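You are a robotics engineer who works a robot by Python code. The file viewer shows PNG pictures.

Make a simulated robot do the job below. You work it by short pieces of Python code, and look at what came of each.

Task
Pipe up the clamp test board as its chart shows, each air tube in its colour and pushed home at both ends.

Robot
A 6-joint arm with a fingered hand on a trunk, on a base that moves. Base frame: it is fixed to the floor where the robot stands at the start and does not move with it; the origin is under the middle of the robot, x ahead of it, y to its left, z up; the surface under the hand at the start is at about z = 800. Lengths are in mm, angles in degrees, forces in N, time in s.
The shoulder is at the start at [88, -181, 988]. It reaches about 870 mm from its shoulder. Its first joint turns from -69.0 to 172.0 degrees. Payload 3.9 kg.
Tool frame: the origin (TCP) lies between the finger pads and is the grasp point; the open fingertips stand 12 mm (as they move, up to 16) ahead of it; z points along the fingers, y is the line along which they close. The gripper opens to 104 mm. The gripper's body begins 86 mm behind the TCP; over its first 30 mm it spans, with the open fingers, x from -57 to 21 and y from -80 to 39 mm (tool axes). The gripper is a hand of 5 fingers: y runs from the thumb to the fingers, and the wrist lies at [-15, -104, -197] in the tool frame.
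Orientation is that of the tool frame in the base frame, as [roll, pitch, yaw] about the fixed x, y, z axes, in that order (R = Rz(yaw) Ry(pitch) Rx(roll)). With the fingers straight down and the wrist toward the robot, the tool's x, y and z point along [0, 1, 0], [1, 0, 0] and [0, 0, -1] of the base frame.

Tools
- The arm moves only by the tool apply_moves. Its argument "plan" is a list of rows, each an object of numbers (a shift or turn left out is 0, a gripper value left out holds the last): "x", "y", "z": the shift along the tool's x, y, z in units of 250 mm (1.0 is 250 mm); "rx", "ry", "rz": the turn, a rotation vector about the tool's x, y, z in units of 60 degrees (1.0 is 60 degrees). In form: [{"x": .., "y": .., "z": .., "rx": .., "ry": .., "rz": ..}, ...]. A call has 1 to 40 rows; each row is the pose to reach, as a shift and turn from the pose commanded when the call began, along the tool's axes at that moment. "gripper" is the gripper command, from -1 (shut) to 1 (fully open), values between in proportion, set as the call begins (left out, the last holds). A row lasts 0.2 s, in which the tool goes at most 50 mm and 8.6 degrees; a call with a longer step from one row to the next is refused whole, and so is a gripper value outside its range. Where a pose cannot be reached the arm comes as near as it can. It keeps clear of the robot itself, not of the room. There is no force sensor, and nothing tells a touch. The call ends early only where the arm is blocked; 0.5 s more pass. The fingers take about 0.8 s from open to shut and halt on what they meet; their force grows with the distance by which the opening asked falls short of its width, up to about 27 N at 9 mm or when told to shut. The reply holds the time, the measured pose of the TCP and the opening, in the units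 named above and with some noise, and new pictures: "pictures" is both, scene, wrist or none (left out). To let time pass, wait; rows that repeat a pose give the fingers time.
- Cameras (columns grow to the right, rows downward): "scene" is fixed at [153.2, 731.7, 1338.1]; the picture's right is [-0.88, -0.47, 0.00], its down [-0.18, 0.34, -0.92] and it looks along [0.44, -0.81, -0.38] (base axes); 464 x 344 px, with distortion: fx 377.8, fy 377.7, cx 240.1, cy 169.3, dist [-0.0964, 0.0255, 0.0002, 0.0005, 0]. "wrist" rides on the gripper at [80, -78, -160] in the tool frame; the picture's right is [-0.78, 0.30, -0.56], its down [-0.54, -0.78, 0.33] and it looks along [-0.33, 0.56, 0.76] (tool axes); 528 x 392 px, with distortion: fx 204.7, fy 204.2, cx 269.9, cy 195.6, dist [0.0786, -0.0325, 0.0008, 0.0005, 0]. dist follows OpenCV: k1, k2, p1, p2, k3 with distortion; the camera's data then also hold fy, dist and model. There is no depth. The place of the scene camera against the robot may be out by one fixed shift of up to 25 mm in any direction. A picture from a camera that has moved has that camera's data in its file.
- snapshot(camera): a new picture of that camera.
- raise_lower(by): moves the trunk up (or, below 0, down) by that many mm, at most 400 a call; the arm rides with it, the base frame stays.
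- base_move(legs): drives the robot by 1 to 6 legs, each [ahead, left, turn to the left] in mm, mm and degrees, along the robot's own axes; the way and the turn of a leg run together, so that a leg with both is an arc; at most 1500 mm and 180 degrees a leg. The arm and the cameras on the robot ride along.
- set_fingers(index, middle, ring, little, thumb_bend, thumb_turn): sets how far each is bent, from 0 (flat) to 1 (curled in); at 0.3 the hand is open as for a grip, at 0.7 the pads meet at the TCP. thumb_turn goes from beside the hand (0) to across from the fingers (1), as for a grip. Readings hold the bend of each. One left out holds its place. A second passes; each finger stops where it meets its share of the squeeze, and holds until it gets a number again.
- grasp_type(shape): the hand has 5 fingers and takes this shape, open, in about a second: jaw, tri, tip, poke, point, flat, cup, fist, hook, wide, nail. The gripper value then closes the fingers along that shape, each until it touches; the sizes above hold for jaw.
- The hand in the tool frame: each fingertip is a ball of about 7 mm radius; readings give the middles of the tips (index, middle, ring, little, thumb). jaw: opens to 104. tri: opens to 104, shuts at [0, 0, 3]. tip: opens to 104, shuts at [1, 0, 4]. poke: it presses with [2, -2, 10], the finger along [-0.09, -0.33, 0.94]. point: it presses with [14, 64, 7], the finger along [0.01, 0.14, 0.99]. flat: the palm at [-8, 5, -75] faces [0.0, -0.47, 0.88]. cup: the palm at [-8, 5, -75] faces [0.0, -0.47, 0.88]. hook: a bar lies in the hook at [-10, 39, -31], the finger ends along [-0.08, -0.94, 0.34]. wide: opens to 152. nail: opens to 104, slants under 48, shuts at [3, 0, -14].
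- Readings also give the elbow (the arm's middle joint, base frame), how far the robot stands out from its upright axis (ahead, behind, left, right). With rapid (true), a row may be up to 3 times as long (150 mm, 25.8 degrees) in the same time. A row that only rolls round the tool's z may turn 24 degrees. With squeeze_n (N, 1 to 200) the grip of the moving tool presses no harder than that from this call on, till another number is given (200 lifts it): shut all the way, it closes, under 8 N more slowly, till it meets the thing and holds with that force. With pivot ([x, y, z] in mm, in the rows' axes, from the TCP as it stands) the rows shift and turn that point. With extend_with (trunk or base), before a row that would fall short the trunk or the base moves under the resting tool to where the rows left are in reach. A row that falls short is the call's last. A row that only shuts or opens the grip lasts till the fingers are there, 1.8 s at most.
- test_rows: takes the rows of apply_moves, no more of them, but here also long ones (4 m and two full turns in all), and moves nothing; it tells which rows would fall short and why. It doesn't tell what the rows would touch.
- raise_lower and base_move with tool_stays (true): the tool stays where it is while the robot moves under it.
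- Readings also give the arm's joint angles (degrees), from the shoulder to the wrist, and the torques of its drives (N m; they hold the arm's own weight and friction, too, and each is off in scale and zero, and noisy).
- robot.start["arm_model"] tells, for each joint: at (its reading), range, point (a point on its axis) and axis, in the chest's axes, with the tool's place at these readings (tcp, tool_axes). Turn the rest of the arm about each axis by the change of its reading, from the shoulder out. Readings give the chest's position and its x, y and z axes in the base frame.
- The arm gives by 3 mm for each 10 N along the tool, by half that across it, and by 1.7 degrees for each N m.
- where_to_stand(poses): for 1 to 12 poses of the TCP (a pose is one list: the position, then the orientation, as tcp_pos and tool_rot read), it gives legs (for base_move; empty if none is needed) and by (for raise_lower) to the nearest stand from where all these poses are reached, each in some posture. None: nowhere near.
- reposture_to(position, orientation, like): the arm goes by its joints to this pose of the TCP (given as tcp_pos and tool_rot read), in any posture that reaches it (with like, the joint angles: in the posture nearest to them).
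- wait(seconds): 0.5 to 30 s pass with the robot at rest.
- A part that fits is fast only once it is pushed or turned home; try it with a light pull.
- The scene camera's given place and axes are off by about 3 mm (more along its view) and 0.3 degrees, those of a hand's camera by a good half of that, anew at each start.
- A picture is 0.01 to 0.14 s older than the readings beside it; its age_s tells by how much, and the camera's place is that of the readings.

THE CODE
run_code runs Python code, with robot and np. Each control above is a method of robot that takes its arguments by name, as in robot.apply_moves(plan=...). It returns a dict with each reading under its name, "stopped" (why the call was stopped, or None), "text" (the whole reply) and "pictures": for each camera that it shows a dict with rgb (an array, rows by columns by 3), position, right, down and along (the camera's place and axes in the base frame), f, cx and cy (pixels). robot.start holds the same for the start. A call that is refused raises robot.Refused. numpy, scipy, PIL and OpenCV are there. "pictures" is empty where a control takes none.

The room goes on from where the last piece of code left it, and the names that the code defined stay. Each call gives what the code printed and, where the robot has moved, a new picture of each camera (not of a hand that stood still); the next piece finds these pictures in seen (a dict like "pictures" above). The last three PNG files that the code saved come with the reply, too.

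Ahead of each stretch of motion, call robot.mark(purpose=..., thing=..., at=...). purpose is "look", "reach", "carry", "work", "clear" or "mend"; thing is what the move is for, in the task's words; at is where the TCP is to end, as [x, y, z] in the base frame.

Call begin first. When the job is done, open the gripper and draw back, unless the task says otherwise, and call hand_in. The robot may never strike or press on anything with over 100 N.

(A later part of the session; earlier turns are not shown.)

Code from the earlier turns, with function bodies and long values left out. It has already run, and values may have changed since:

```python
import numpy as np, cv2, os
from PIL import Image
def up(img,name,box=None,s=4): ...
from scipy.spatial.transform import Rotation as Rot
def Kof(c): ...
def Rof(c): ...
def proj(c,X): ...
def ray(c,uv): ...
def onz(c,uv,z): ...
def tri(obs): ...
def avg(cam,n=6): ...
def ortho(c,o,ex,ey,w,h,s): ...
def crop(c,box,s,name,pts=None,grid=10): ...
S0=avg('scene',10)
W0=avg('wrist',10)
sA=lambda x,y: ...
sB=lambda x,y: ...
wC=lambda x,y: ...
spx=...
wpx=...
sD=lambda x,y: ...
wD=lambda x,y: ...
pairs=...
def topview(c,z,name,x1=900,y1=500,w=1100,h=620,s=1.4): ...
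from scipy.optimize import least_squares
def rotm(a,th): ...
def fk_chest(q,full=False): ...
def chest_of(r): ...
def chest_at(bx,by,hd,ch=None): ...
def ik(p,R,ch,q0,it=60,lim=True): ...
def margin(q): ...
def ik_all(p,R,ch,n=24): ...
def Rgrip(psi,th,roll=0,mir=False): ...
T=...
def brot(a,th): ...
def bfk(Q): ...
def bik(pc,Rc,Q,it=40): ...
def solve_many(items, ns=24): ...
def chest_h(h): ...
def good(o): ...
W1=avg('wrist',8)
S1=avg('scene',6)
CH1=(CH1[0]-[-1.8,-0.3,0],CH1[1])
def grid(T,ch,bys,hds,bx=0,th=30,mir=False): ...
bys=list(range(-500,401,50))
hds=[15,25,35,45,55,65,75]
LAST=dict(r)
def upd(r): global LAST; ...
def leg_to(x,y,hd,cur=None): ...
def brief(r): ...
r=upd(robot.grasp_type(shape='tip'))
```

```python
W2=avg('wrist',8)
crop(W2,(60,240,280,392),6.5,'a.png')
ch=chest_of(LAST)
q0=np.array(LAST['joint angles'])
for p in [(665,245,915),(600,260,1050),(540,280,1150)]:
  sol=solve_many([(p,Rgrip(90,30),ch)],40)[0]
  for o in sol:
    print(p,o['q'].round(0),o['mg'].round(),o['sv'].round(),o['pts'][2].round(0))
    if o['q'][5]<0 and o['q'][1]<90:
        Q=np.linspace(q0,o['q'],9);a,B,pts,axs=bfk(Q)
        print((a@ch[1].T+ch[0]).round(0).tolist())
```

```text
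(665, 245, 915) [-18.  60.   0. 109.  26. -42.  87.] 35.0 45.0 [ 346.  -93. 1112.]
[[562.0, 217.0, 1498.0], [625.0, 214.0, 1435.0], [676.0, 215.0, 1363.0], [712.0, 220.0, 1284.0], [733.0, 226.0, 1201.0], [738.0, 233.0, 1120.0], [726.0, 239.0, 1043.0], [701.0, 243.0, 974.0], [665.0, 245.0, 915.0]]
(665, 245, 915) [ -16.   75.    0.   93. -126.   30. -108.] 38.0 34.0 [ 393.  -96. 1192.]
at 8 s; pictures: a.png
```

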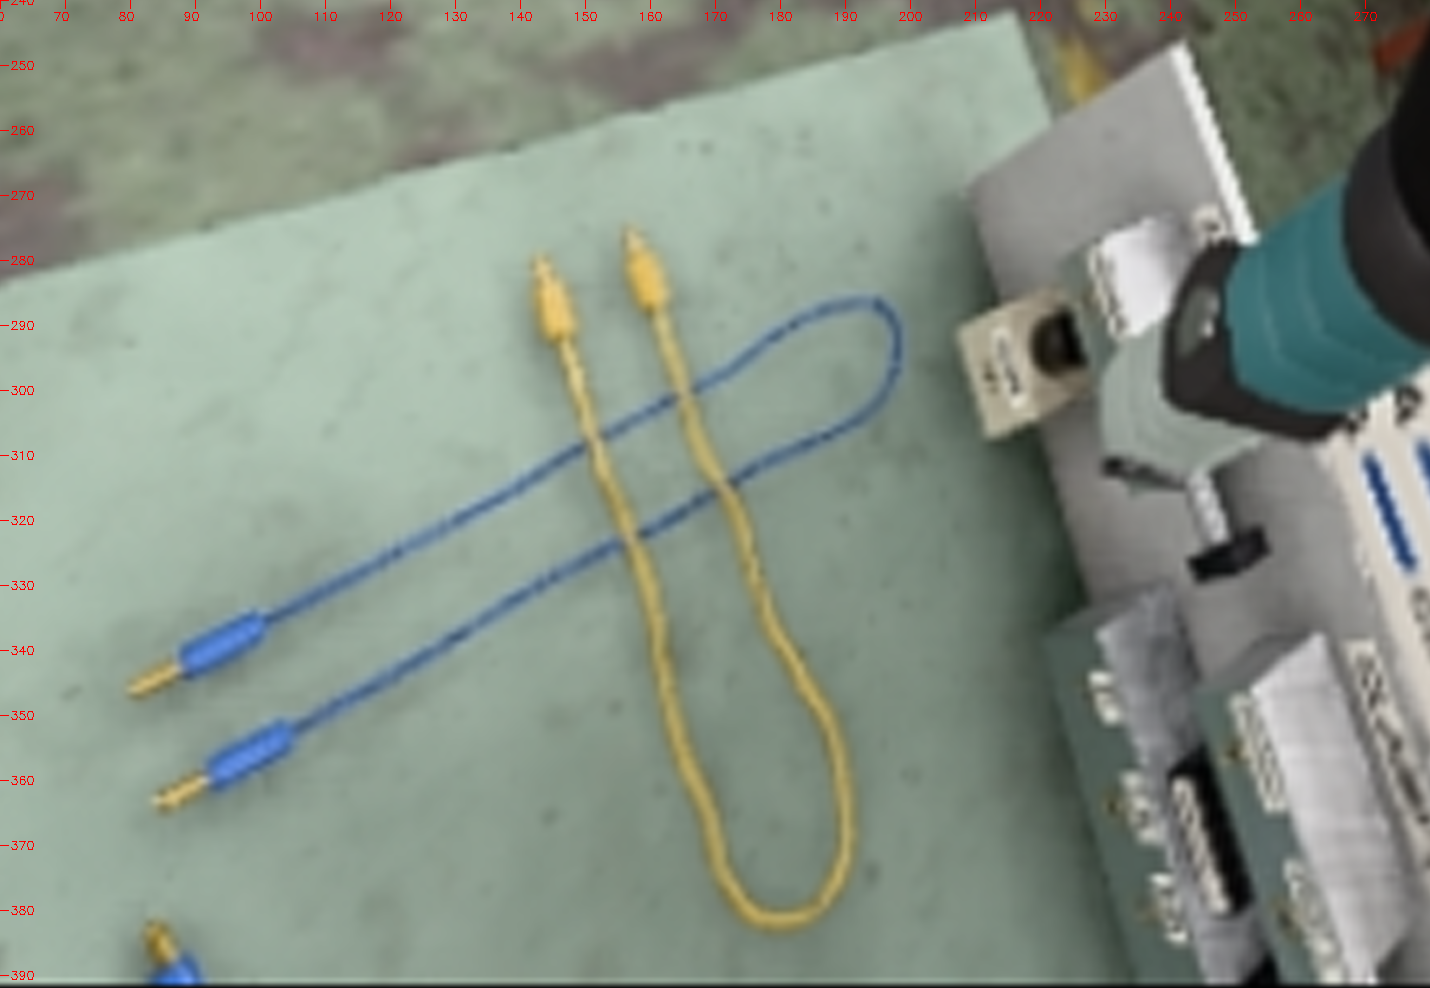

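```python
sE=lambda x,y:(95+x/7,205+y/7)
w1=lambda x,y:(20+x/6,50+y/6)
w2=lambda x,y:(60+x/6.5,240+y/6.5)
VIEWS={'W0':W0,'W1':W1,'W2':W2,'S':S0}
OBS=[]
for k,v in spx.items():OBS.append(('S',k,v))
for k,v in wpx.items():OBS.append(('W0',k,v))
names=['E1','E2','F1','F2','G1','G2','H1','H2','BC1','BC2','BD1','BD2']
for n,(a,b) in zip(names,pairs):OBS+= [('S',n,a),('W0',n,b)]
OBS+=[('S','Y1',sE(173,520)),('S','Y2',sE(267,572)),('S','BA1',sE(797,584)),('S','BA2',sE(869,497))]
OBS+=[('W2','Y1',w2(646,277)),('W2','Y2',w2(553,308)),('W2','BA1',w2(222,645)),('W2','BA2',w2(249,756)),('W2','AIR',w2(990,387)),('W2','P',w2(1090,702)),('W2','1A',w2(1117,805)),('W2','C2PUSH',w2(1234,752)),('W2','C2PULL',w2(1291,917))]
OBS+=[('W1','E1',w1(646,1136)),('W1','E2',w1(738,1140)),('W1','F1',w1(837,1168)),('W1','F2',w1(914,1171)),('W1','G1',w1(1109,1168)),('W1','G2',w1(1140,1224)),('W1','BD1',w1(570,827)),('W1','BD2',w1(518,876)),('W1','BC1',w1(451,1178)),('W1','AIR',w1(151,404)),('W1','C1PUSH',w1(119,216)),('W1','C1PULL',w1(251,307)),('W1','C2PUSH',w1(525,483)),('W1','C2PULL',w1(641,553)),('W1','C3PUSH',w1(863,699)),('W1','C3PULL',w1(962,760)),('W1','C4PUSH',w1(1152,885)),('W1','C4PULL',w1(1239,935))]
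def adj(c,d,wrist):
    c=dict(c);R=Rof(c)
    dR=Rot.from_rotvec(np.radians(d[3:6])).as_matrix()
    c['position']=c['position']+(d[:3]@R if wrist else d[:3])
    R2=dR@R;c['right'],c['down'],c['along']=R2
    return c
def bundle(OBS,VIEWS,verbose=True):
    pn=sorted(set(o[1] for o in OBS));vn=[v for v in VIEWS if v!='S']
    X0=[tri([(VIEWS[v],uv) for v,n,uv in OBS if n==k])[0] for k in pn]
    by={v:([pn.index(n) for vv,n,uv in OBS if vv==v],np.array([uv for vv,n,uv in OBS if vv==v])) for v in VIEWS}
    def f(x):
        X=x[12+6*len(vn):].reshape(-1,3);out=[]
        for v in VIEWS:
            if not len(by[v][0]):continue
            if v=='S':c=adj(VIEWS[v],x[:6],False)
            else:
                i=vn.index(v);c=adj(VIEWS[v],x[6:12]+x[12+6*i:18+6*i],True)
            out.append((proj(c,X[by[v][0]])-by[v][1]).ravel()/0.3)
        out+=[x[:3]/15,x[3:6]/0.3,x[6:9]/1.7,x[9:12]/0.17,(x[12:12+6*len(vn)].reshape(-1,6)/[.2,.2,.2,.05,.05,.05]).ravel()]
        return np.concatenate(out)
    s=least_squares(f,np.r_[np.zeros(12+6*len(vn)),np.ravel(X0)],loss='soft_l1')
    x=s.x;cov=np.linalg.inv(s.jac.T@s.jac);sd=np.sqrt(np.diag(cov))
    X=dict(zip(pn,x[12+6*len(vn):].reshape(-1,3)))
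    if verbose:
        print('scene',x[:6],sd[:6]);print('wrist',x[6:12],sd[6:12]);print('rms',np.sqrt(np.mean(s.fun[:2*len(OBS)]**2))*0.3)
        for k,e in zip(pn,sd[12+6*len(vn):].reshape(-1,3)):print(k,X[k].round(1),e.round(1))
    return x[:6],x[6:12],X
DS,DW,XP=bundle(OBS,VIEWS)
```

```text
scene [ -2.04   1.11 -10.13   0.03   0.06   0.31] [4.01 3.94 4.33 0.21 0.19 0.23]
wrist [ 0.28  0.59 -0.41  0.11 -0.1   0.27] [1.65 1.73 1.69 0.14 0.12 0.1 ]
rms 0.22620542290298676
1A [804.6 -42.7 855.4] [2.9 2.5 2.6]
1B [803.3 -85.  854.8] [2.9 2.5 2.6]
2A [ 801.  -132.7  854.6] [3.  2.5 2.7]
2B [ 798.5 -174.3  855.7] [3.  2.5 2.6]
3A [ 796.2 -223.1  856.1] [3.  2.5 2.6]
3B [ 794.4 -265.   855.7] [3.1 2.5 2.7]
4A [ 791.6 -312.6  856.2] [3.1 2.6 2.7]
4B [ 791.9 -354.5  854.8] [3.2 2.7 2.9]
AIR [813.1 165.3 854.6] [3.2 2.7 2.9]
BA1 [501.1 218.1 805. ] [2.3 2.1 3.7]
BA2 [502.5 174.6 806.3] [2.3 2.1 3.7]
BC1 [ 520.  -208.3  806.5] [2.2 1.9 2.8]
BC2 [ 476.7 -220.3  807.3] [2.1 1.8 2.9]
BD1 [ 729.5 -123.   808.4] [2.8 2.4 2.7]
BD2 [ 684.6 -123.2  808.2] [2.7 2.3 2.8]
C1PULL [811.6 113.4 975. ] [3.1 2.7 2.7]
C1PUSH [814.5 177.3 974.9] [3.1 2.7 2.6]
C2PULL [803.5 -86.2 975.6] [2.8 2.4 2.3]
C2PUSH [806.7 -23.2 973.8] [3.  2.5 2.8]
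C3PULL [ 795.  -285.8  974.9] [3.  2.4 2.4]
C3PUSH [ 796.9 -221.5  975.4] [3.  2.4 2.4]
C4PULL [ 788.  -487.9  973.5] [3.8 3.  2.9]
C4PUSH [ 788.8 -422.7  974.5] [3.3 2.7 2.6]
E1 [ 578.3 -268.3  807.3] [2.4 2.1 2.8]
E2 [ 597.8 -307.9  807.2] [2.5 2.2 2.9]
F1 [ 605.6 -364.5  807.3] [2.6 2.3 2.9]
F2 [ 623.9 -404.6  806.7] [2.7 2.4 3. ]
G1 [ 688.2 -519.   807. ] [3.3 3.  3.4]
G2 [ 658.7 -556.2  806.3] [3.  2.9 3.3]
H1 [ 385.2 -271.8  806.7] [1.9 1.7 3.1]
H2 [ 341.1 -266.   806. ] [1.8 1.7 3.2]
P [806.6   5.8 855.9] [2.9 2.6 2.6]
Y1 [680.  291.7 808.5] [3.  2.6 3.5]
Y2 [638.2 295.1 808.6] [2.8 2.5 3.5]
at 8 s; pictures: none, as the robot has not moved
```

```python
def eul(R): return [float(v) for v in Rot.from_matrix(R).as_euler('xyz',degrees=True)]
def pose_of(r): return np.array(r['tcp_pos'],float),Rot.from_euler('xyz',r['tool_rot'],degrees=True).as_matrix()
p=np.array([665,245,915.]);R=Rgrip(90,30)
robot.mark(purpose='reach',thing='yellow air tube, first end',at=p.tolist())
r=upd(robot.reposture_to(position=p.tolist(),orientation=eul(R),like=[-18,60,0,109,26,-42,87]));brief(r)
CMD=(p,R)
print(eul(R),r['chest position'])
```

```text
t 12.3 tcp [667.1, 245.5, 916.0] rot [179.9, -29.8, 90.2] open 104.0 stopped None
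  q [-19.8, 61.2, 0.0, 109.5, 24.8, -41.5, 88.9] base [29.9, 249.6, 45.1] trunk [-384.0, 73.0]
  bend [0.3, 0.93, 0.95, 0.96, 0.3, 0.97] tips [[0.9, 57.9, 2.2], [-9.1, -3.7, -46.8], [-25.0, -8.0, -55.1], [-35.3, -7.9, -61.8], [0.6, -60.2, 2.2]]
[180.0, -29.999999999999993, 90.0] [11.3, 227.9, 1280.7]
at 12 s; pictures: scene, wrist
```

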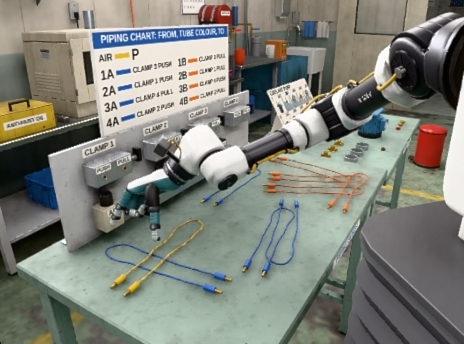

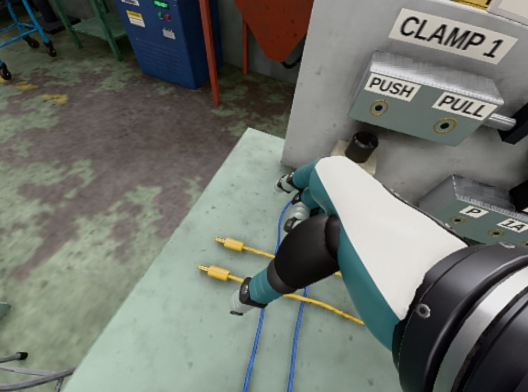

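```python
W3=avg('wrist',8);S3=avg('scene',6)
rs=[robot.snapshot(camera='wrist') for i in range(3)]
print([x['pictures']['wrist']['position'] for x in rs], rs[0].keys())
crop(W3,(185,220,275,295),14,'a.png')
crop(W3,(340,50,528,260),6,'b.png')
crop(S3,(90,110,260,260),8,'c.png');
```

```text
[array([ 587.5,  234.1, 1094.7]), array([ 587.5,  234.1, 1094.7]), array([ 587.5,  234.1, 1094.7])] dict_keys(['stopped', 'text', 'taken', 'pictures'])
at 12 s; pictures: a.png, b.png, c.png
```

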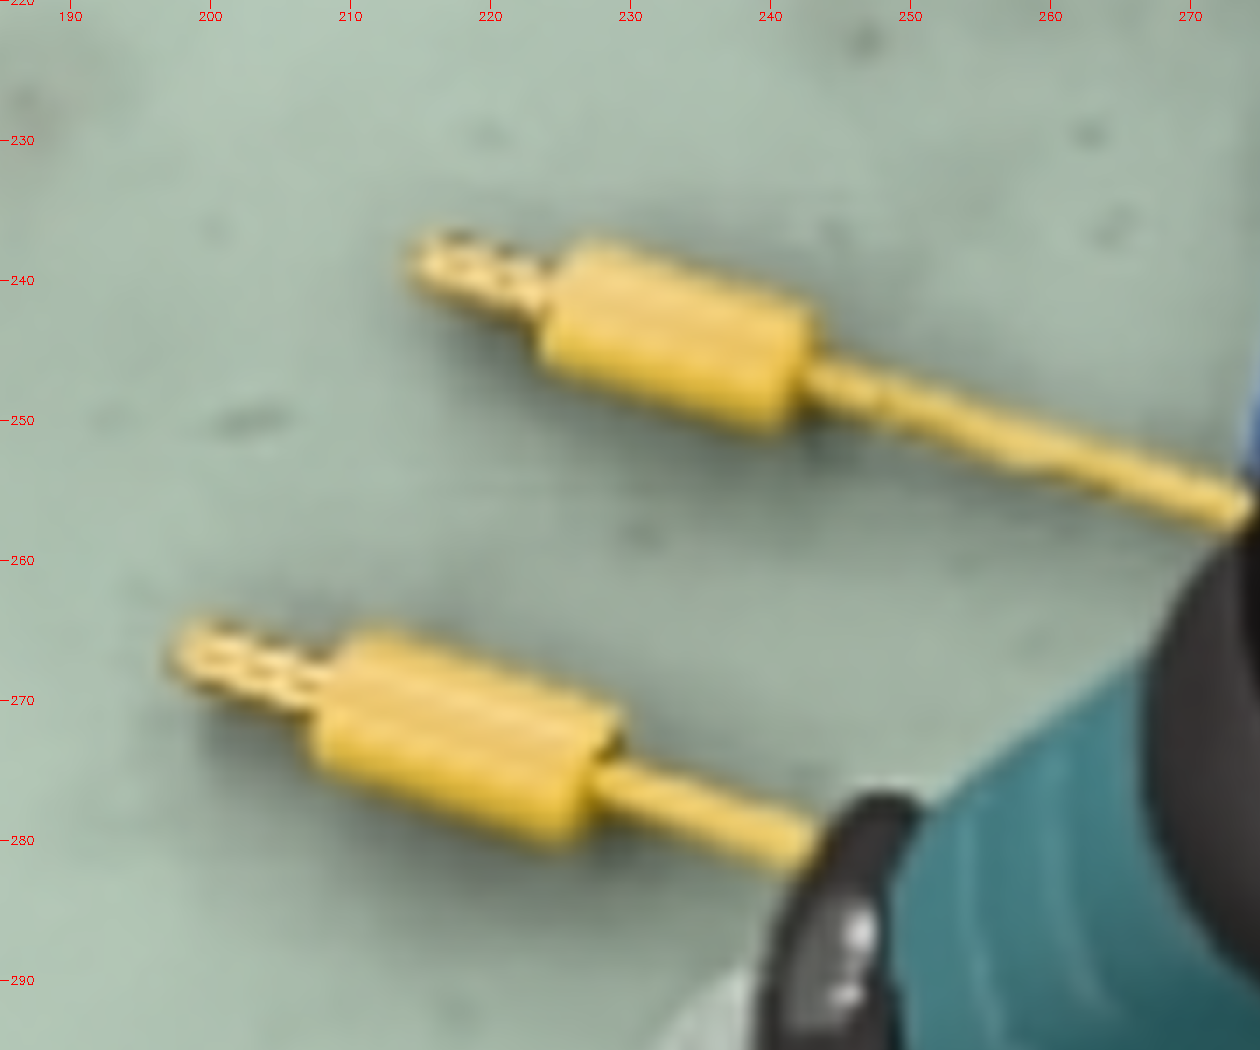

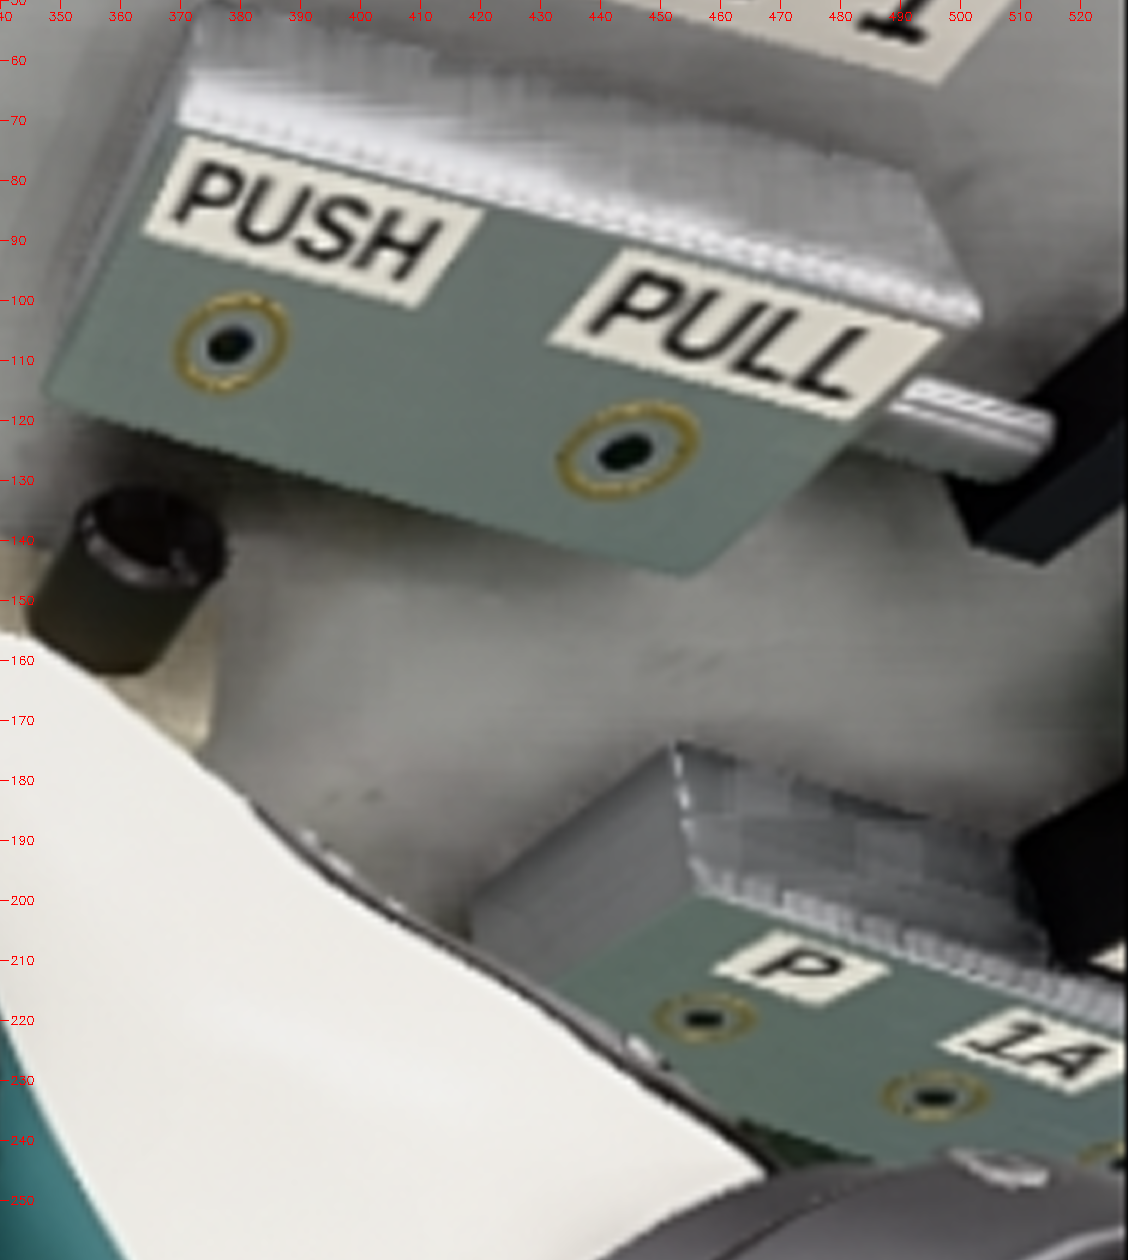

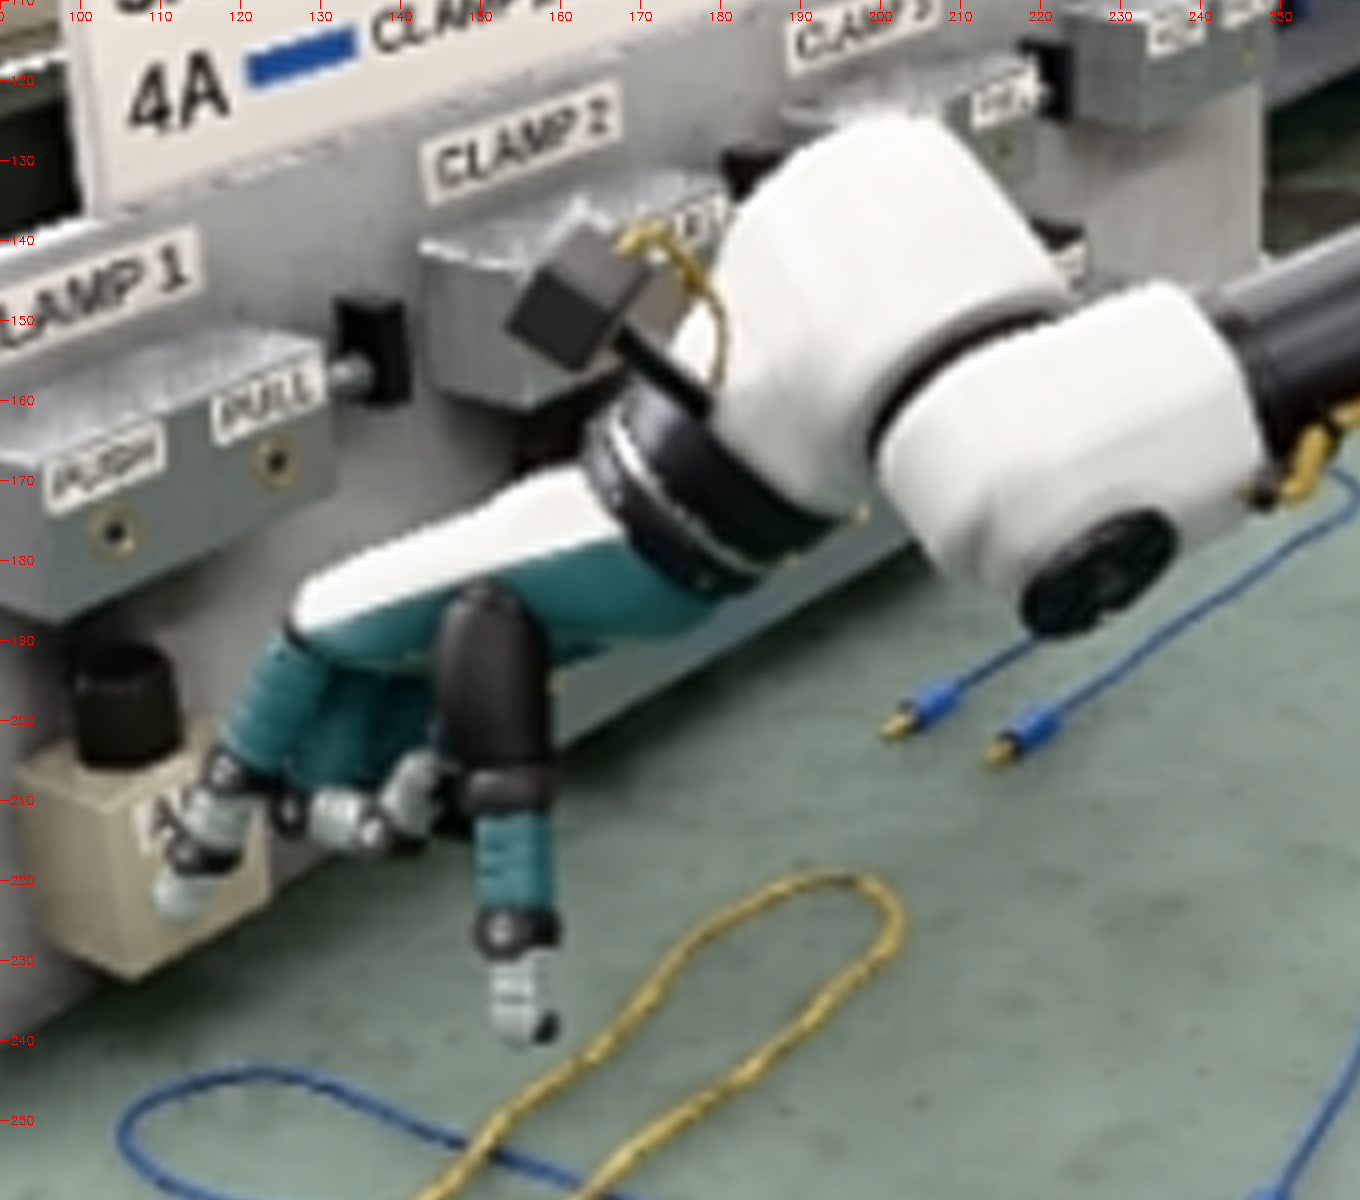

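```python
w3a=lambda x,y:(185+x/14,220+y/14)
w3b=lambda x,y:(340+x/6,50+y/6)
VIEWS['W3']=W3
OBS+=[('W3','Y1',w3a(680,335)),('W3','Y2',w3a(468,738)),('W3','C1PUSH',w3b(231,343)),('W3','C1PULL',w3b(627,451)),('W3','P',w3b(704,1018)),('W3','1A',w3b(934,1097))]
DS,DW,XP=bundle(OBS,VIEWS)
def cw(c): return adj(c,DW,True)
def cs(c): return adj(c,DS,False)
topview(cw(W3),807,'a.png',x1=710,y1=340,w=90,h=95,s=12);
```

```text
scene [ -1.68  -3.15 -10.22   0.12  -0.07   0.33] [3.96 1.97 3.7  0.19 0.17 0.22]
wrist [-0.58  3.11 -0.28  0.26 -0.07  0.23] [1.38 1.64 1.61 0.12 0.09 0.06]
rms 0.23220992724651365
1A [799.8 -45.6 855.3] [1.8 1.6 2.2]
1B [799.  -87.4 854.3] [2.  1.6 2.3]
2A [ 796.6 -134.9  854. ] [2.1 1.7 2.4]
2B [ 794.  -176.4  855.2] [2.1 1.7 2.4]
3A [ 791.6 -224.9  855.6] [2.1 1.7 2.4]
3B [ 789.8 -266.6  855.1] [2.1 1.7 2.5]
4A [ 786.9 -314.1  855.7] [2.2 1.8 2.6]
4B [ 787.1 -355.9  854.2] [2.4 1.9 2.8]
AIR [809.4 162.3 854.5] [2.1 1.6 2.4]
BA1 [498.6 215.1 805.2] [1.6 1.5 3.1]
BA2 [499.9 171.7 806.5] [1.6 1.6 3.1]
BC1 [ 516.4 -209.6  806.6] [1.7 1.5 2.5]
BC2 [ 473.3 -221.5  807.5] [1.7 1.4 2.6]
BD1 [ 725.3 -125.1  808.2] [1.9 1.6 2.4]
BD2 [ 680.6 -125.1  808.1] [1.9 1.6 2.5]
C1PULL [807.8 110.4 974.6] [2.1 1.5 2. ]
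C1PUSH [811.1 174.5 974.5] [2.2 1.4 2.1]
C2PULL [799.5 -88.7 974.7] [2.  1.6 2.1]
C2PUSH [802.8 -25.8 973.3] [2.  1.6 2.4]
C3PULL [ 790.6 -287.5  973.9] [2.1 1.7 2.3]
C3PUSH [ 792.5 -223.4  974.5] [2.1 1.6 2.2]
C4PULL [ 783.2 -488.7  972.4] [3.1 2.3 2.8]
C4PUSH [ 784.  -423.7  973.5] [2.5 1.9 2.5]
E1 [ 574.4 -269.5  807.3] [1.8 1.5 2.6]
E2 [ 593.8 -309.   807.2] [1.9 1.6 2.6]
F1 [ 601.5 -365.5  807.2] [1.9 1.7 2.7]
F2 [ 619.6 -405.4  806.5] [2.  1.8 2.8]
G1 [ 683.6 -519.6  806.6] [2.6 2.3 3.3]
G2 [ 654.1 -556.6  805.9] [2.3 2.2 3.1]
H1 [ 382.  -272.7  807. ] [1.7 1.4 2.9]
H2 [ 338.1 -266.8  806.4] [1.7 1.4 2.9]
P [802.2   3.1 855.3] [1.9 1.6 2.2]
Y1 [677.9 287.8 808. ] [1.7 1.4 2.5]
Y2 [636.3 290.7 807.6] [1.6 1.4 2.5]
at 12 s; pictures: a.png
```

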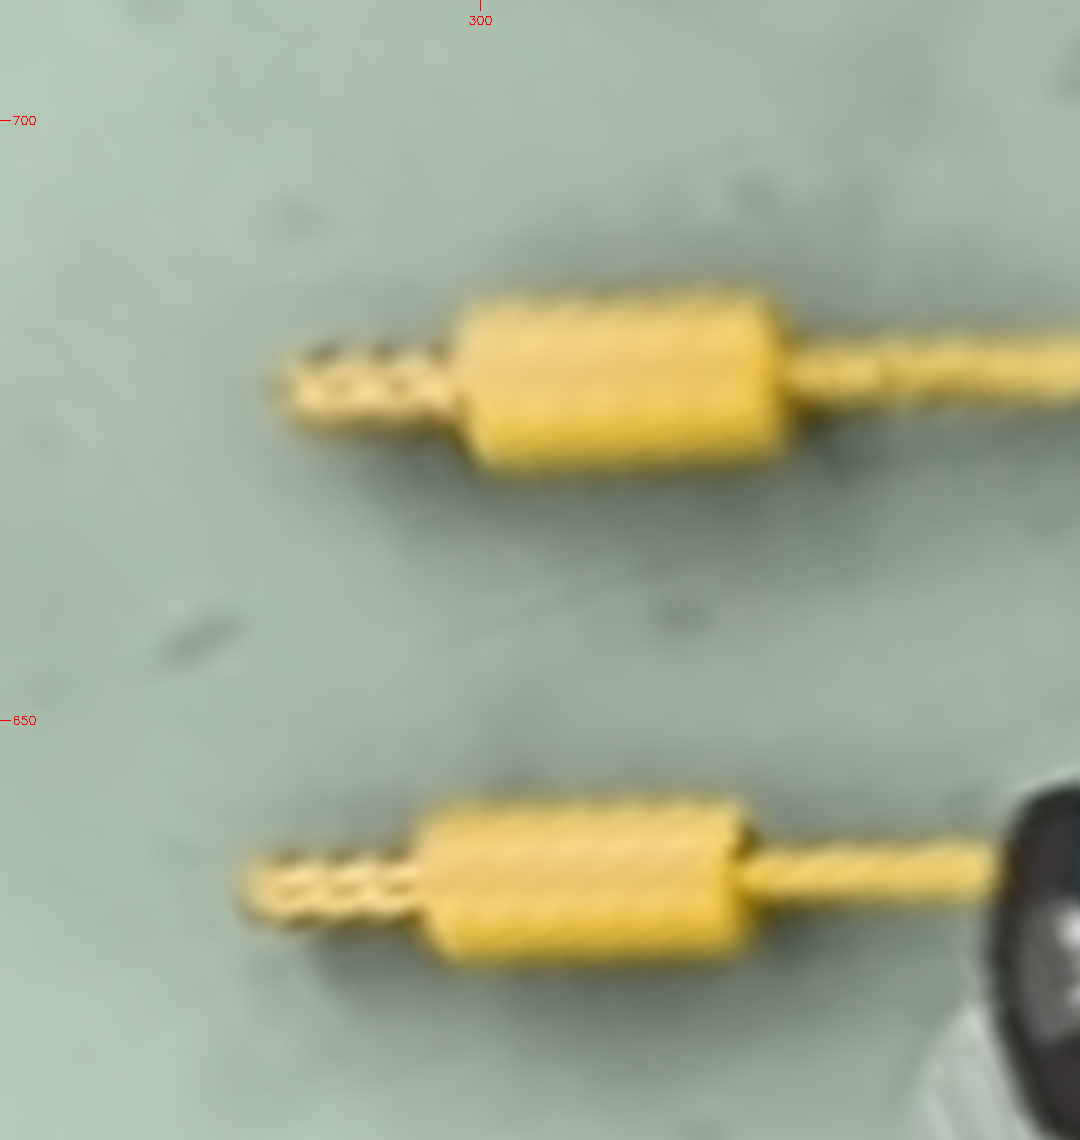

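```python
from scipy.spatial.transform import Slerp
from scipy.interpolate import CubicSpline, PchipInterpolator
def rel_rows(path,ref):
    p0,R0=ref;rows=[]
    for p,R in path:
        d=R0.T@(p-p0)/250;rv=np.degrees(Rot.from_matrix(R0.T@R).as_rotvec())/60
        rows.append(dict(x=float(d[0]),y=float(d[1]),z=float(d[2]),rx=float(rv[0]),ry=float(rv[1]),rz=float(rv[2])))
    return rows
def ang(Ra,Rb): return np.degrees(Rot.from_matrix(Ra.T@Rb).magnitude())
def retime(dense,vmax=40,wmax=7.5,ease=True):
    # dense list of poses -> rows with smooth start and stop
    c=[0]
    for (a,A),(b,B) in zip(dense[:-1],dense[1:]):c.append(c[-1]+max(np.linalg.norm(b-a)/vmax,ang(A,B)/wmax,1e-6))
    c=np.array(c);L=c[-1]
    n=max(1,int(np.ceil(L)))
    while True:
        w=np.ones(n)
        if ease and n>=3:
            w[0]=.55;w[-1]=.4
            if n>=5:w[-2]=.75
        if w.sum()>=L:break
        n+=1
    s=np.cumsum(w)/w.sum()*L;s[-1]=L
    P=np.array([d[0] for d in dense]);sl=Slerp(c,Rot.from_matrix([d[1] for d in dense]))
    return [(np.array([np.interp(t,c,P[:,k]) for k in range(3)]),sl(t).as_matrix()) for t in s]
def line(a,b,n=20):
    sl=Slerp([0,1],Rot.from_matrix([a[1],b[1]]))
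    return [(a[0]+(b[0]-a[0])*t,sl(t).as_matrix()) for t in np.linspace(0,1,n)]
def cur(): return pose_of(LAST)
def run_path(path,ref=None,**kw):
    r=upd(robot.apply_moves(plan=rel_rows(path,ref or cur()),**kw));return r
def goto(p,R,vmax=40,wmax=7.5,**kw):
    return run_path(retime(line(cur(),(np.array(p,float),R)),vmax,wmax),**kw)
PINCH=np.array([1,0,4.])
def hd(psi): return np.array([np.cos(np.radians(psi)),np.sin(np.radians(psi)),0])
c=np.array([678.3,288.3,807]);psi=91.5;R=Rgrip(psi,30)
pg=c-1.5*hd(psi)-R@PINCH
p=pg+[0,-6,30]
robot.mark(purpose='reach',thing='yellow air tube, first end',at=pg.tolist())
r=goto(p,R,vmax=25,gripper=-0.48);brief(r);print(p,eul(R))
```

```text
t 14.0 tcp [678.9, 279.7, 838.5] rot [-180.0, -30.0, 91.3] open 26.4 stopped None
  q [-3.8, 37.7, 0.0, 95.2, 23.7, -44.9, 63.0] base [29.9, 249.6, 45.1] trunk [-384.0, 73.0]
  bend [0.7, 0.94, 0.96, 0.97, 0.61, 1.0] tips [[2.0, 10.9, 0.8], [-9.0, -3.5, -49.3], [-24.6, -7.8, -57.3], [-36.0, -8.0, -63.5], [1.6, -14.1, 1.2]]
[678.41 277.94 839.96] [180.0, -29.999999999999993, 91.5]
at 14 s; pictures: scene, wrist
```

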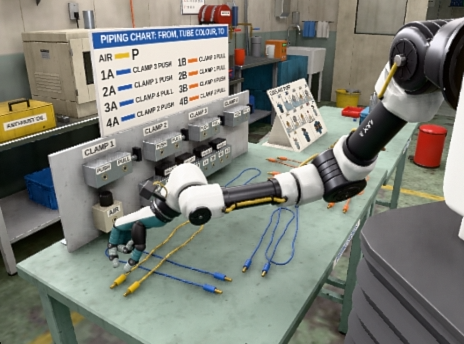

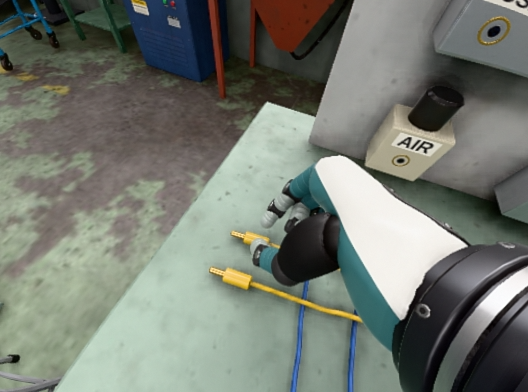

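```python
W4=avg('wrist',8);S4=avg('scene',6)
p,R=cur()
tips=[p+R@np.array(f) for f in LAST['fingertips']]
crop(cw(W4),(200,170,320,300),9,'a.png',proj(cw(W4),tips))
crop(cs(S4),(95,215,175,305),13,'b.png',proj(cs(S4),tips))
crop(W4,(360,0,528,200),6,'c.png');
print(np.array(tips))
```

```text
[[689.75 282.08 838.81]
 [676.14 247.18 876.7 ]
 [672.24 229.58 875.82]
 [672.33 216.61 875.49]
 [664.76 281.37 838.26]]
at 14 s; pictures: a.png, b.png, c.png
```

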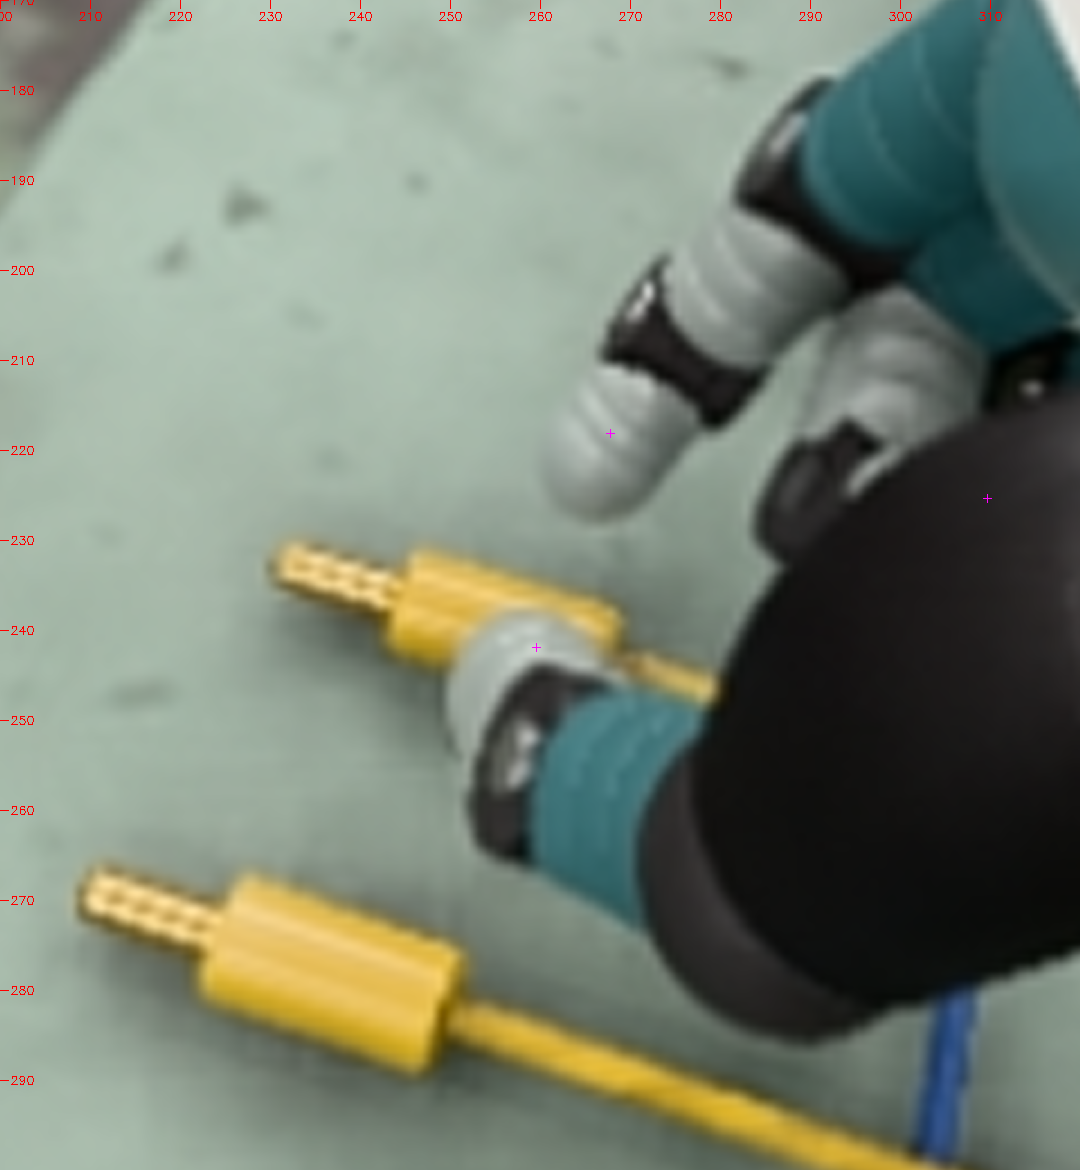

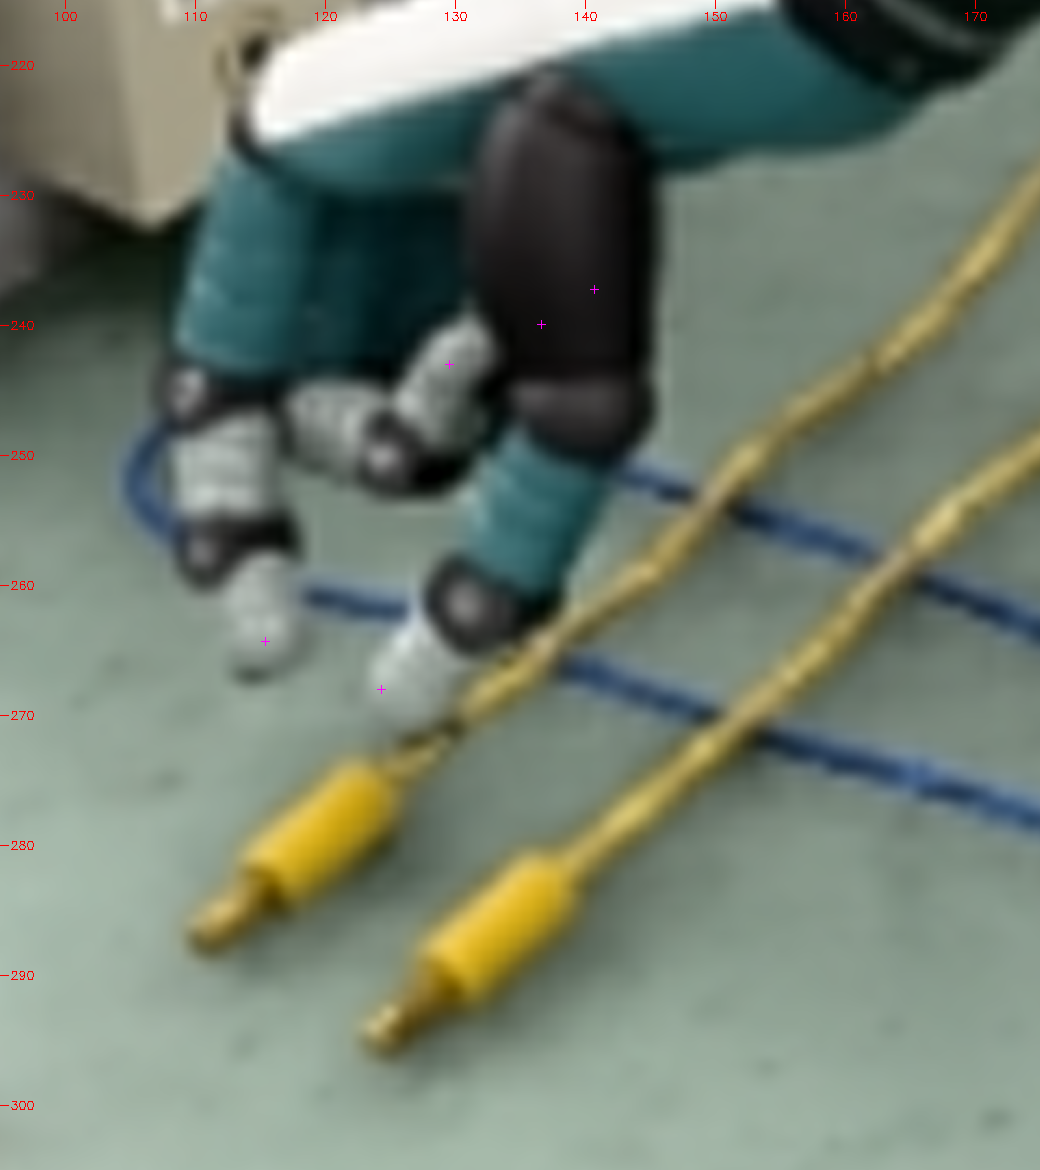

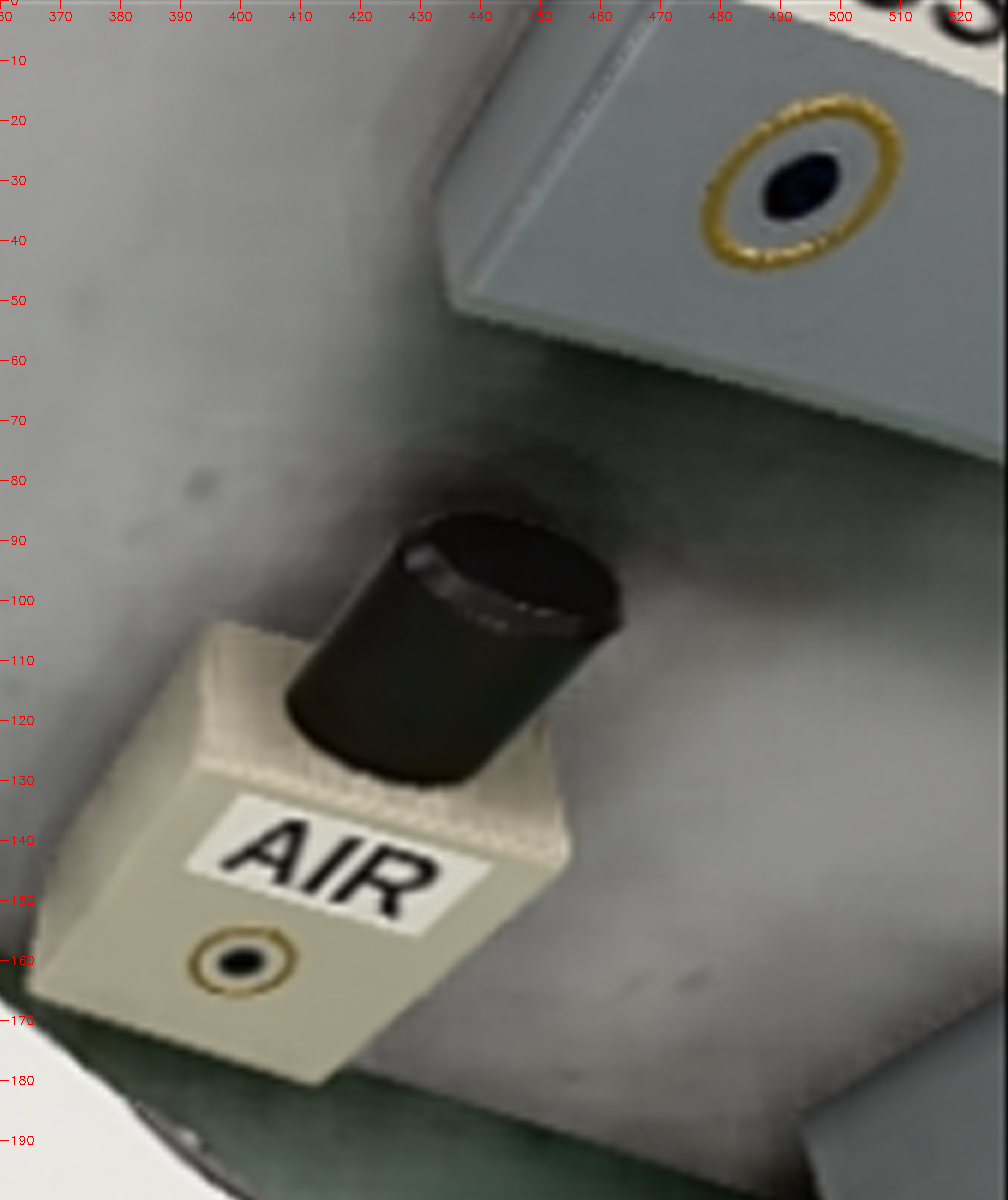

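```python
def mount(c,tcp,rot):
    R=Rot.from_euler('xyz',rot,degrees=True).as_matrix()
    return R.T@(c['position']-tcp),Rof(c)@R
ms=[mount(W0,[458.0,-403.5,1127.9],[-180,-.2,89.9]),mount(W1,[357.9,-405.1,1494.7],[167.1,-.2,90.1]),mount(W2,[565.9,215.9,1495.4],[167.1,-.2,134.9]),mount(W3,[667.1,245.5,916],[179.9,-29.8,90.2]),mount(W4,LAST['tcp_pos'],LAST['tool_rot'])]
for m in ms:print(m[0],np.degrees(Rot.from_matrix(m[1]@ms[0][1].T).as_rotvec()))
for i in range(3):
    c=robot.snapshot(camera='wrist')['pictures']['wrist'];print(c['position'],np.round(c['along']*1000,1))
print(W4['position'],W4['along']*1000)
print(proj(W4,tips)[[0,4]])
```

```text
[  81.22  -76.34 -159.72] [ 0. -0.  0.]
[  81.28  -77.09 -159.97] [ 0.06 -0.02 -0.11]
[  81.61  -76.58 -159.74] [-0.09 -0.01 -0.05]
[  79.16  -79.36 -160.74] [-0.09  0.   -0.14]
[  80.46  -78.25 -160.01] [ 0.06 -0.1  -0.31]
[ 600.9  267.6 1017.3] [ 552.9  103.  -826.9]
[ 600.9  267.6 1017.3] [ 552.9  103.  -826.9]
[ 600.9  267.6 1017.3] [ 552.9  103.  -826.9]
[ 600.9  267.6 1017.3] [ 552.9  103.  -826.9]
[[267.52 222.36]
 [259.28 246.42]]
at 14 s; pictures: none, as the robot has not moved
```

```python
from scipy.ndimage import map_coordinates, gaussian_filter
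BPSI=-2.45
def bax():
    n=hd(BPSI);return n,hd(BPSI+90),np.array([0,0,1.])
def onplane(c,uv,p0,n):
    d=ray(c,uv);t=((np.array(p0)-c['position'])@n)/(d@n);return c['position']+d*t[:,None]
def faceview(c,X,half=16,s=12):
    n,u,w=bax();return ortho(c,np.array(X)+half*u+half*w,-u,-w,2*half,2*half,s)
ims=[faceview(W4,XP['C1PUSH']),faceview(W4,XP['AIR']),faceview(W3,XP['C1PULL']),faceview(W3,XP['P'])]
Image.fromarray(np.hstack(ims)).save('a.png')
```

```text
at 14 s; pictures: a.png
```

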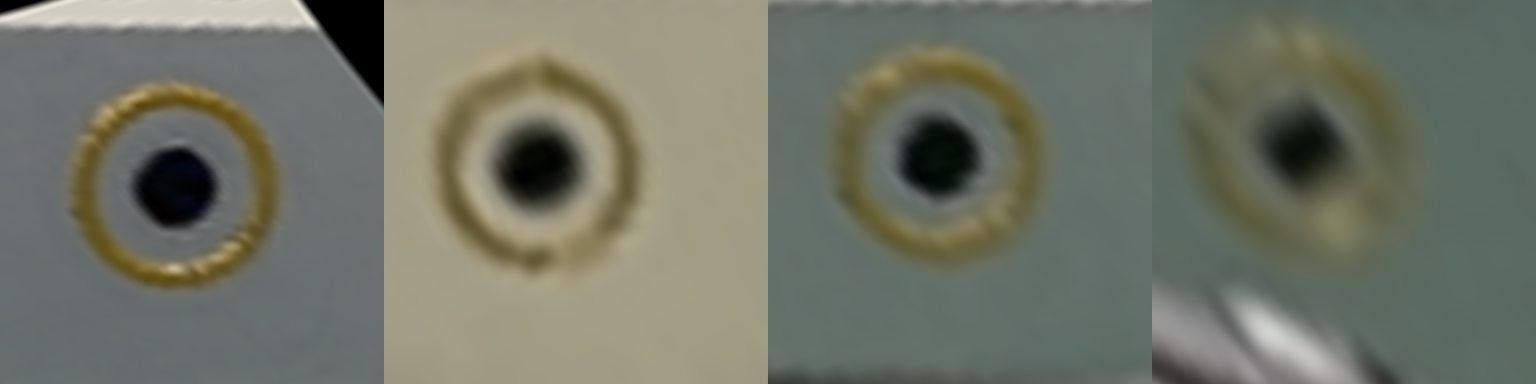

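```python
def findport(c,X,half=8,s=8,ret=False):
    n,u,w=bax();H=half+7
    im=faceview(c,X,H,s).astype(float);g=im.mean(2)
    f=gaussian_filter(g,1.6*s)-gaussian_filter(g,4*s)
    m=7*s;sub=f[m:-m,m:-m];i,j=np.unravel_index(sub.argmin(),sub.shape);i+=m;j+=m
    yy,xx=np.mgrid[:g.shape[0],:g.shape[1]]
    for k in range(4):
        rr=np.hypot(yy-i,xx-j)/s
        bg=np.median(g[(rr>4.8)&(rr<6.2)]);lo=np.percentile(g[rr<2],20)
        wt=np.clip((bg-g)/(bg-lo+1e-6)-0.25,0,0.6)*(rr<5.2)
        i=(wt*yy).sum()/wt.sum();j=(wt*xx).sum()/wt.sum()
    Y=np.array(X)+(H-j/s)*u+(H-i/s)*w
    uv=proj(c,Y)[0]
    if ret:
        im=im.astype(np.uint8).copy();cv2.circle(im,(int(round(j*8)),int(round(i*8))),int(3.4*s*8),(255,0,255),1,cv2.LINE_AA,3);cv2.circle(im,(int(round(j*8)),int(round(i*8))),int(7.7*s*8),(255,0,255),1,cv2.LINE_AA,3)
        return uv,Y,im
    return uv,Y
VIEWS['W4']=W4
OBS=[o for o in OBS if not (o[0]=='W3' and o[1] in spx)]
for v,ks in [('W3',['C1PUSH','C1PULL','P','1A']),('W4',['C1PUSH','AIR'])]:
    for k in ks:
        uv,Y=findport(VIEWS[v],XP[k]);OBS.append((v,k,tuple(uv)));print(v,k,uv,Y)
OBS.append(('W4','Y2',(200+332/9,170+975/9)))
DS,DW,XP=bundle(OBS,VIEWS,False);print(DS,DW)
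for k in ['Y1','Y2','AIR','P','C1PUSH','C1PULL']:print(k,XP[k])
for v,k,uv in OBS:
    if v in('W2','W3','W4'):print(v,k,proj(cw(VIEWS[v]),XP[k])[0]-uv)
print(proj(cw(W4),tips)[[0,4]])
```

```text
W3 C1PUSH [378.22 107.58] [811.14 175.71 977.8 ]
W3 C1PULL [444.24 125.48] [807.9  112.23 977.57]
W3 P [457.23 219.88] [802.36   6.55 858.97]
W3 1A [495.78 232.96] [799.95 -42.08 858.6 ]
W4 C1PUSH [493.4   31.13] [811.15 175.89 974.92]
W4 AIR [400.19 160.37] [809.53 165.46 856.62]
[ -1.7   -1.23 -11.73   0.06  -0.06   0.34] [-0.47  1.9   0.57  0.32 -0.08  0.26]
Y1 [679.19 288.62 806.2 ]
Y2 [637.28 291.69 805.85]
AIR [811.62 163.03 852.19]
P [803.78   3.13 853.77]
C1PUSH [813.19 174.71 972.64]
C1PULL [809.75 110.66 973.33]
W2 Y1 [0.1  0.28]
W2 Y2 [0.17 0.28]
W2 BA1 [ 0.11 -0.07]
W2 BA2 [ 0.14 -0.12]
W2 AIR [ 0.11 -1.62]
W2 P [-0.7  -0.48]
W2 1A [0.03 0.5 ]
W2 C2PUSH [0.24 0.21]
W2 C2PULL [-0.24  0.02]
W3 Y1 [-0.5   0.27]
W3 Y2 [-0.69  0.26]
W3 C1PUSH [-0.64  0.8 ]
W3 C1PULL [-0.94  0.34]
W3 P [-0.85 -0.06]
W3 1A [-1.07 -0.22]
W4 C1PUSH [ 0.38 -0.64]
W4 AIR [ 0.34 -0.24]
W4 Y2 [ 0.27 -0.26]
[[267.6  219.3 ]
 [259.27 243.19]]
at 14 s; pictures: none, as the robot has not moved
```

```python
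for i in range(4):
    r=upd(robot.wait(seconds=0.5));c=robot.snapshot(camera='wrist')['pictures']['wrist']
    print(r['tcp_pos'],r['tool_rot'],r['joint angles'],c['position'],np.round(c['along']*1000,1),mount(c,r['tcp_pos'],r['tool_rot'])[0],r['opening'],r['fingertips'][0],r['fingertips'][4],r['joint torques'])
print(findport(c,XP['AIR']))
```

```text
[678.7, 279.6, 838.2] [-180.0, -30.0, 91.2] [-3.8, 37.6, 0.0, 95.2, 23.6, -44.8, 63.0] [ 600.9  267.6 1017.1] [ 552.6  102.7 -827.1] [  80.47  -78.03 -160.12] 27.6 [-0.5, 20.1, 4.6] [0.0, -20.7, 3.2] [7.52, 9.68, 0.09, 5.23, -1.03, 0.72, 0.01]
[678.7, 279.6, 838.3] [-180.0, -30.0, 91.2] [-3.8, 37.7, 0.0, 95.2, 23.7, -44.8, 63.0] [ 600.8  267.5 1017.1] [ 552.6  102.7 -827.1] [  80.34  -78.14 -160.08] 27.9 [-0.5, 20.1, 4.6] [0.0, -20.7, 3.2] [8.06, 9.92, 0.09, 5.45, -1.06, 0.77, -0.04]
[678.8, 279.6, 838.3] [-180.0, -30.0, 91.2] [-3.8, 37.7, 0.0, 95.2, 23.7, -44.8, 63.0] [ 600.9  267.5 1017.2] [ 552.7  102.7 -827. ] [  80.39  -78.14 -160.16] 27.9 [-0.5, 20.1, 4.6] [0.0, -20.7, 3.2] [8.14, 10.24, 0.41, 5.22, -1.04, 0.78, -0.02]
[678.8, 279.6, 838.3] [-180.0, -30.0, 91.2] [-3.8, 37.7, 0.0, 95.2, 23.7, -44.8, 63.0] [ 600.9  267.5 1017.2] [ 552.7  102.7 -827. ] [  80.39  -78.14 -160.16] 27.9 [-0.5, 20.1, 4.6] [0.0, -20.7, 3.2] [7.79, 9.71, -0.2, 5.13, -1.08, 0.76, -0.06]
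(array([400.13, 160.1 ]), array([811.68, 164.42, 855.08]))
at 16 s; pictures: scene, wrist
```

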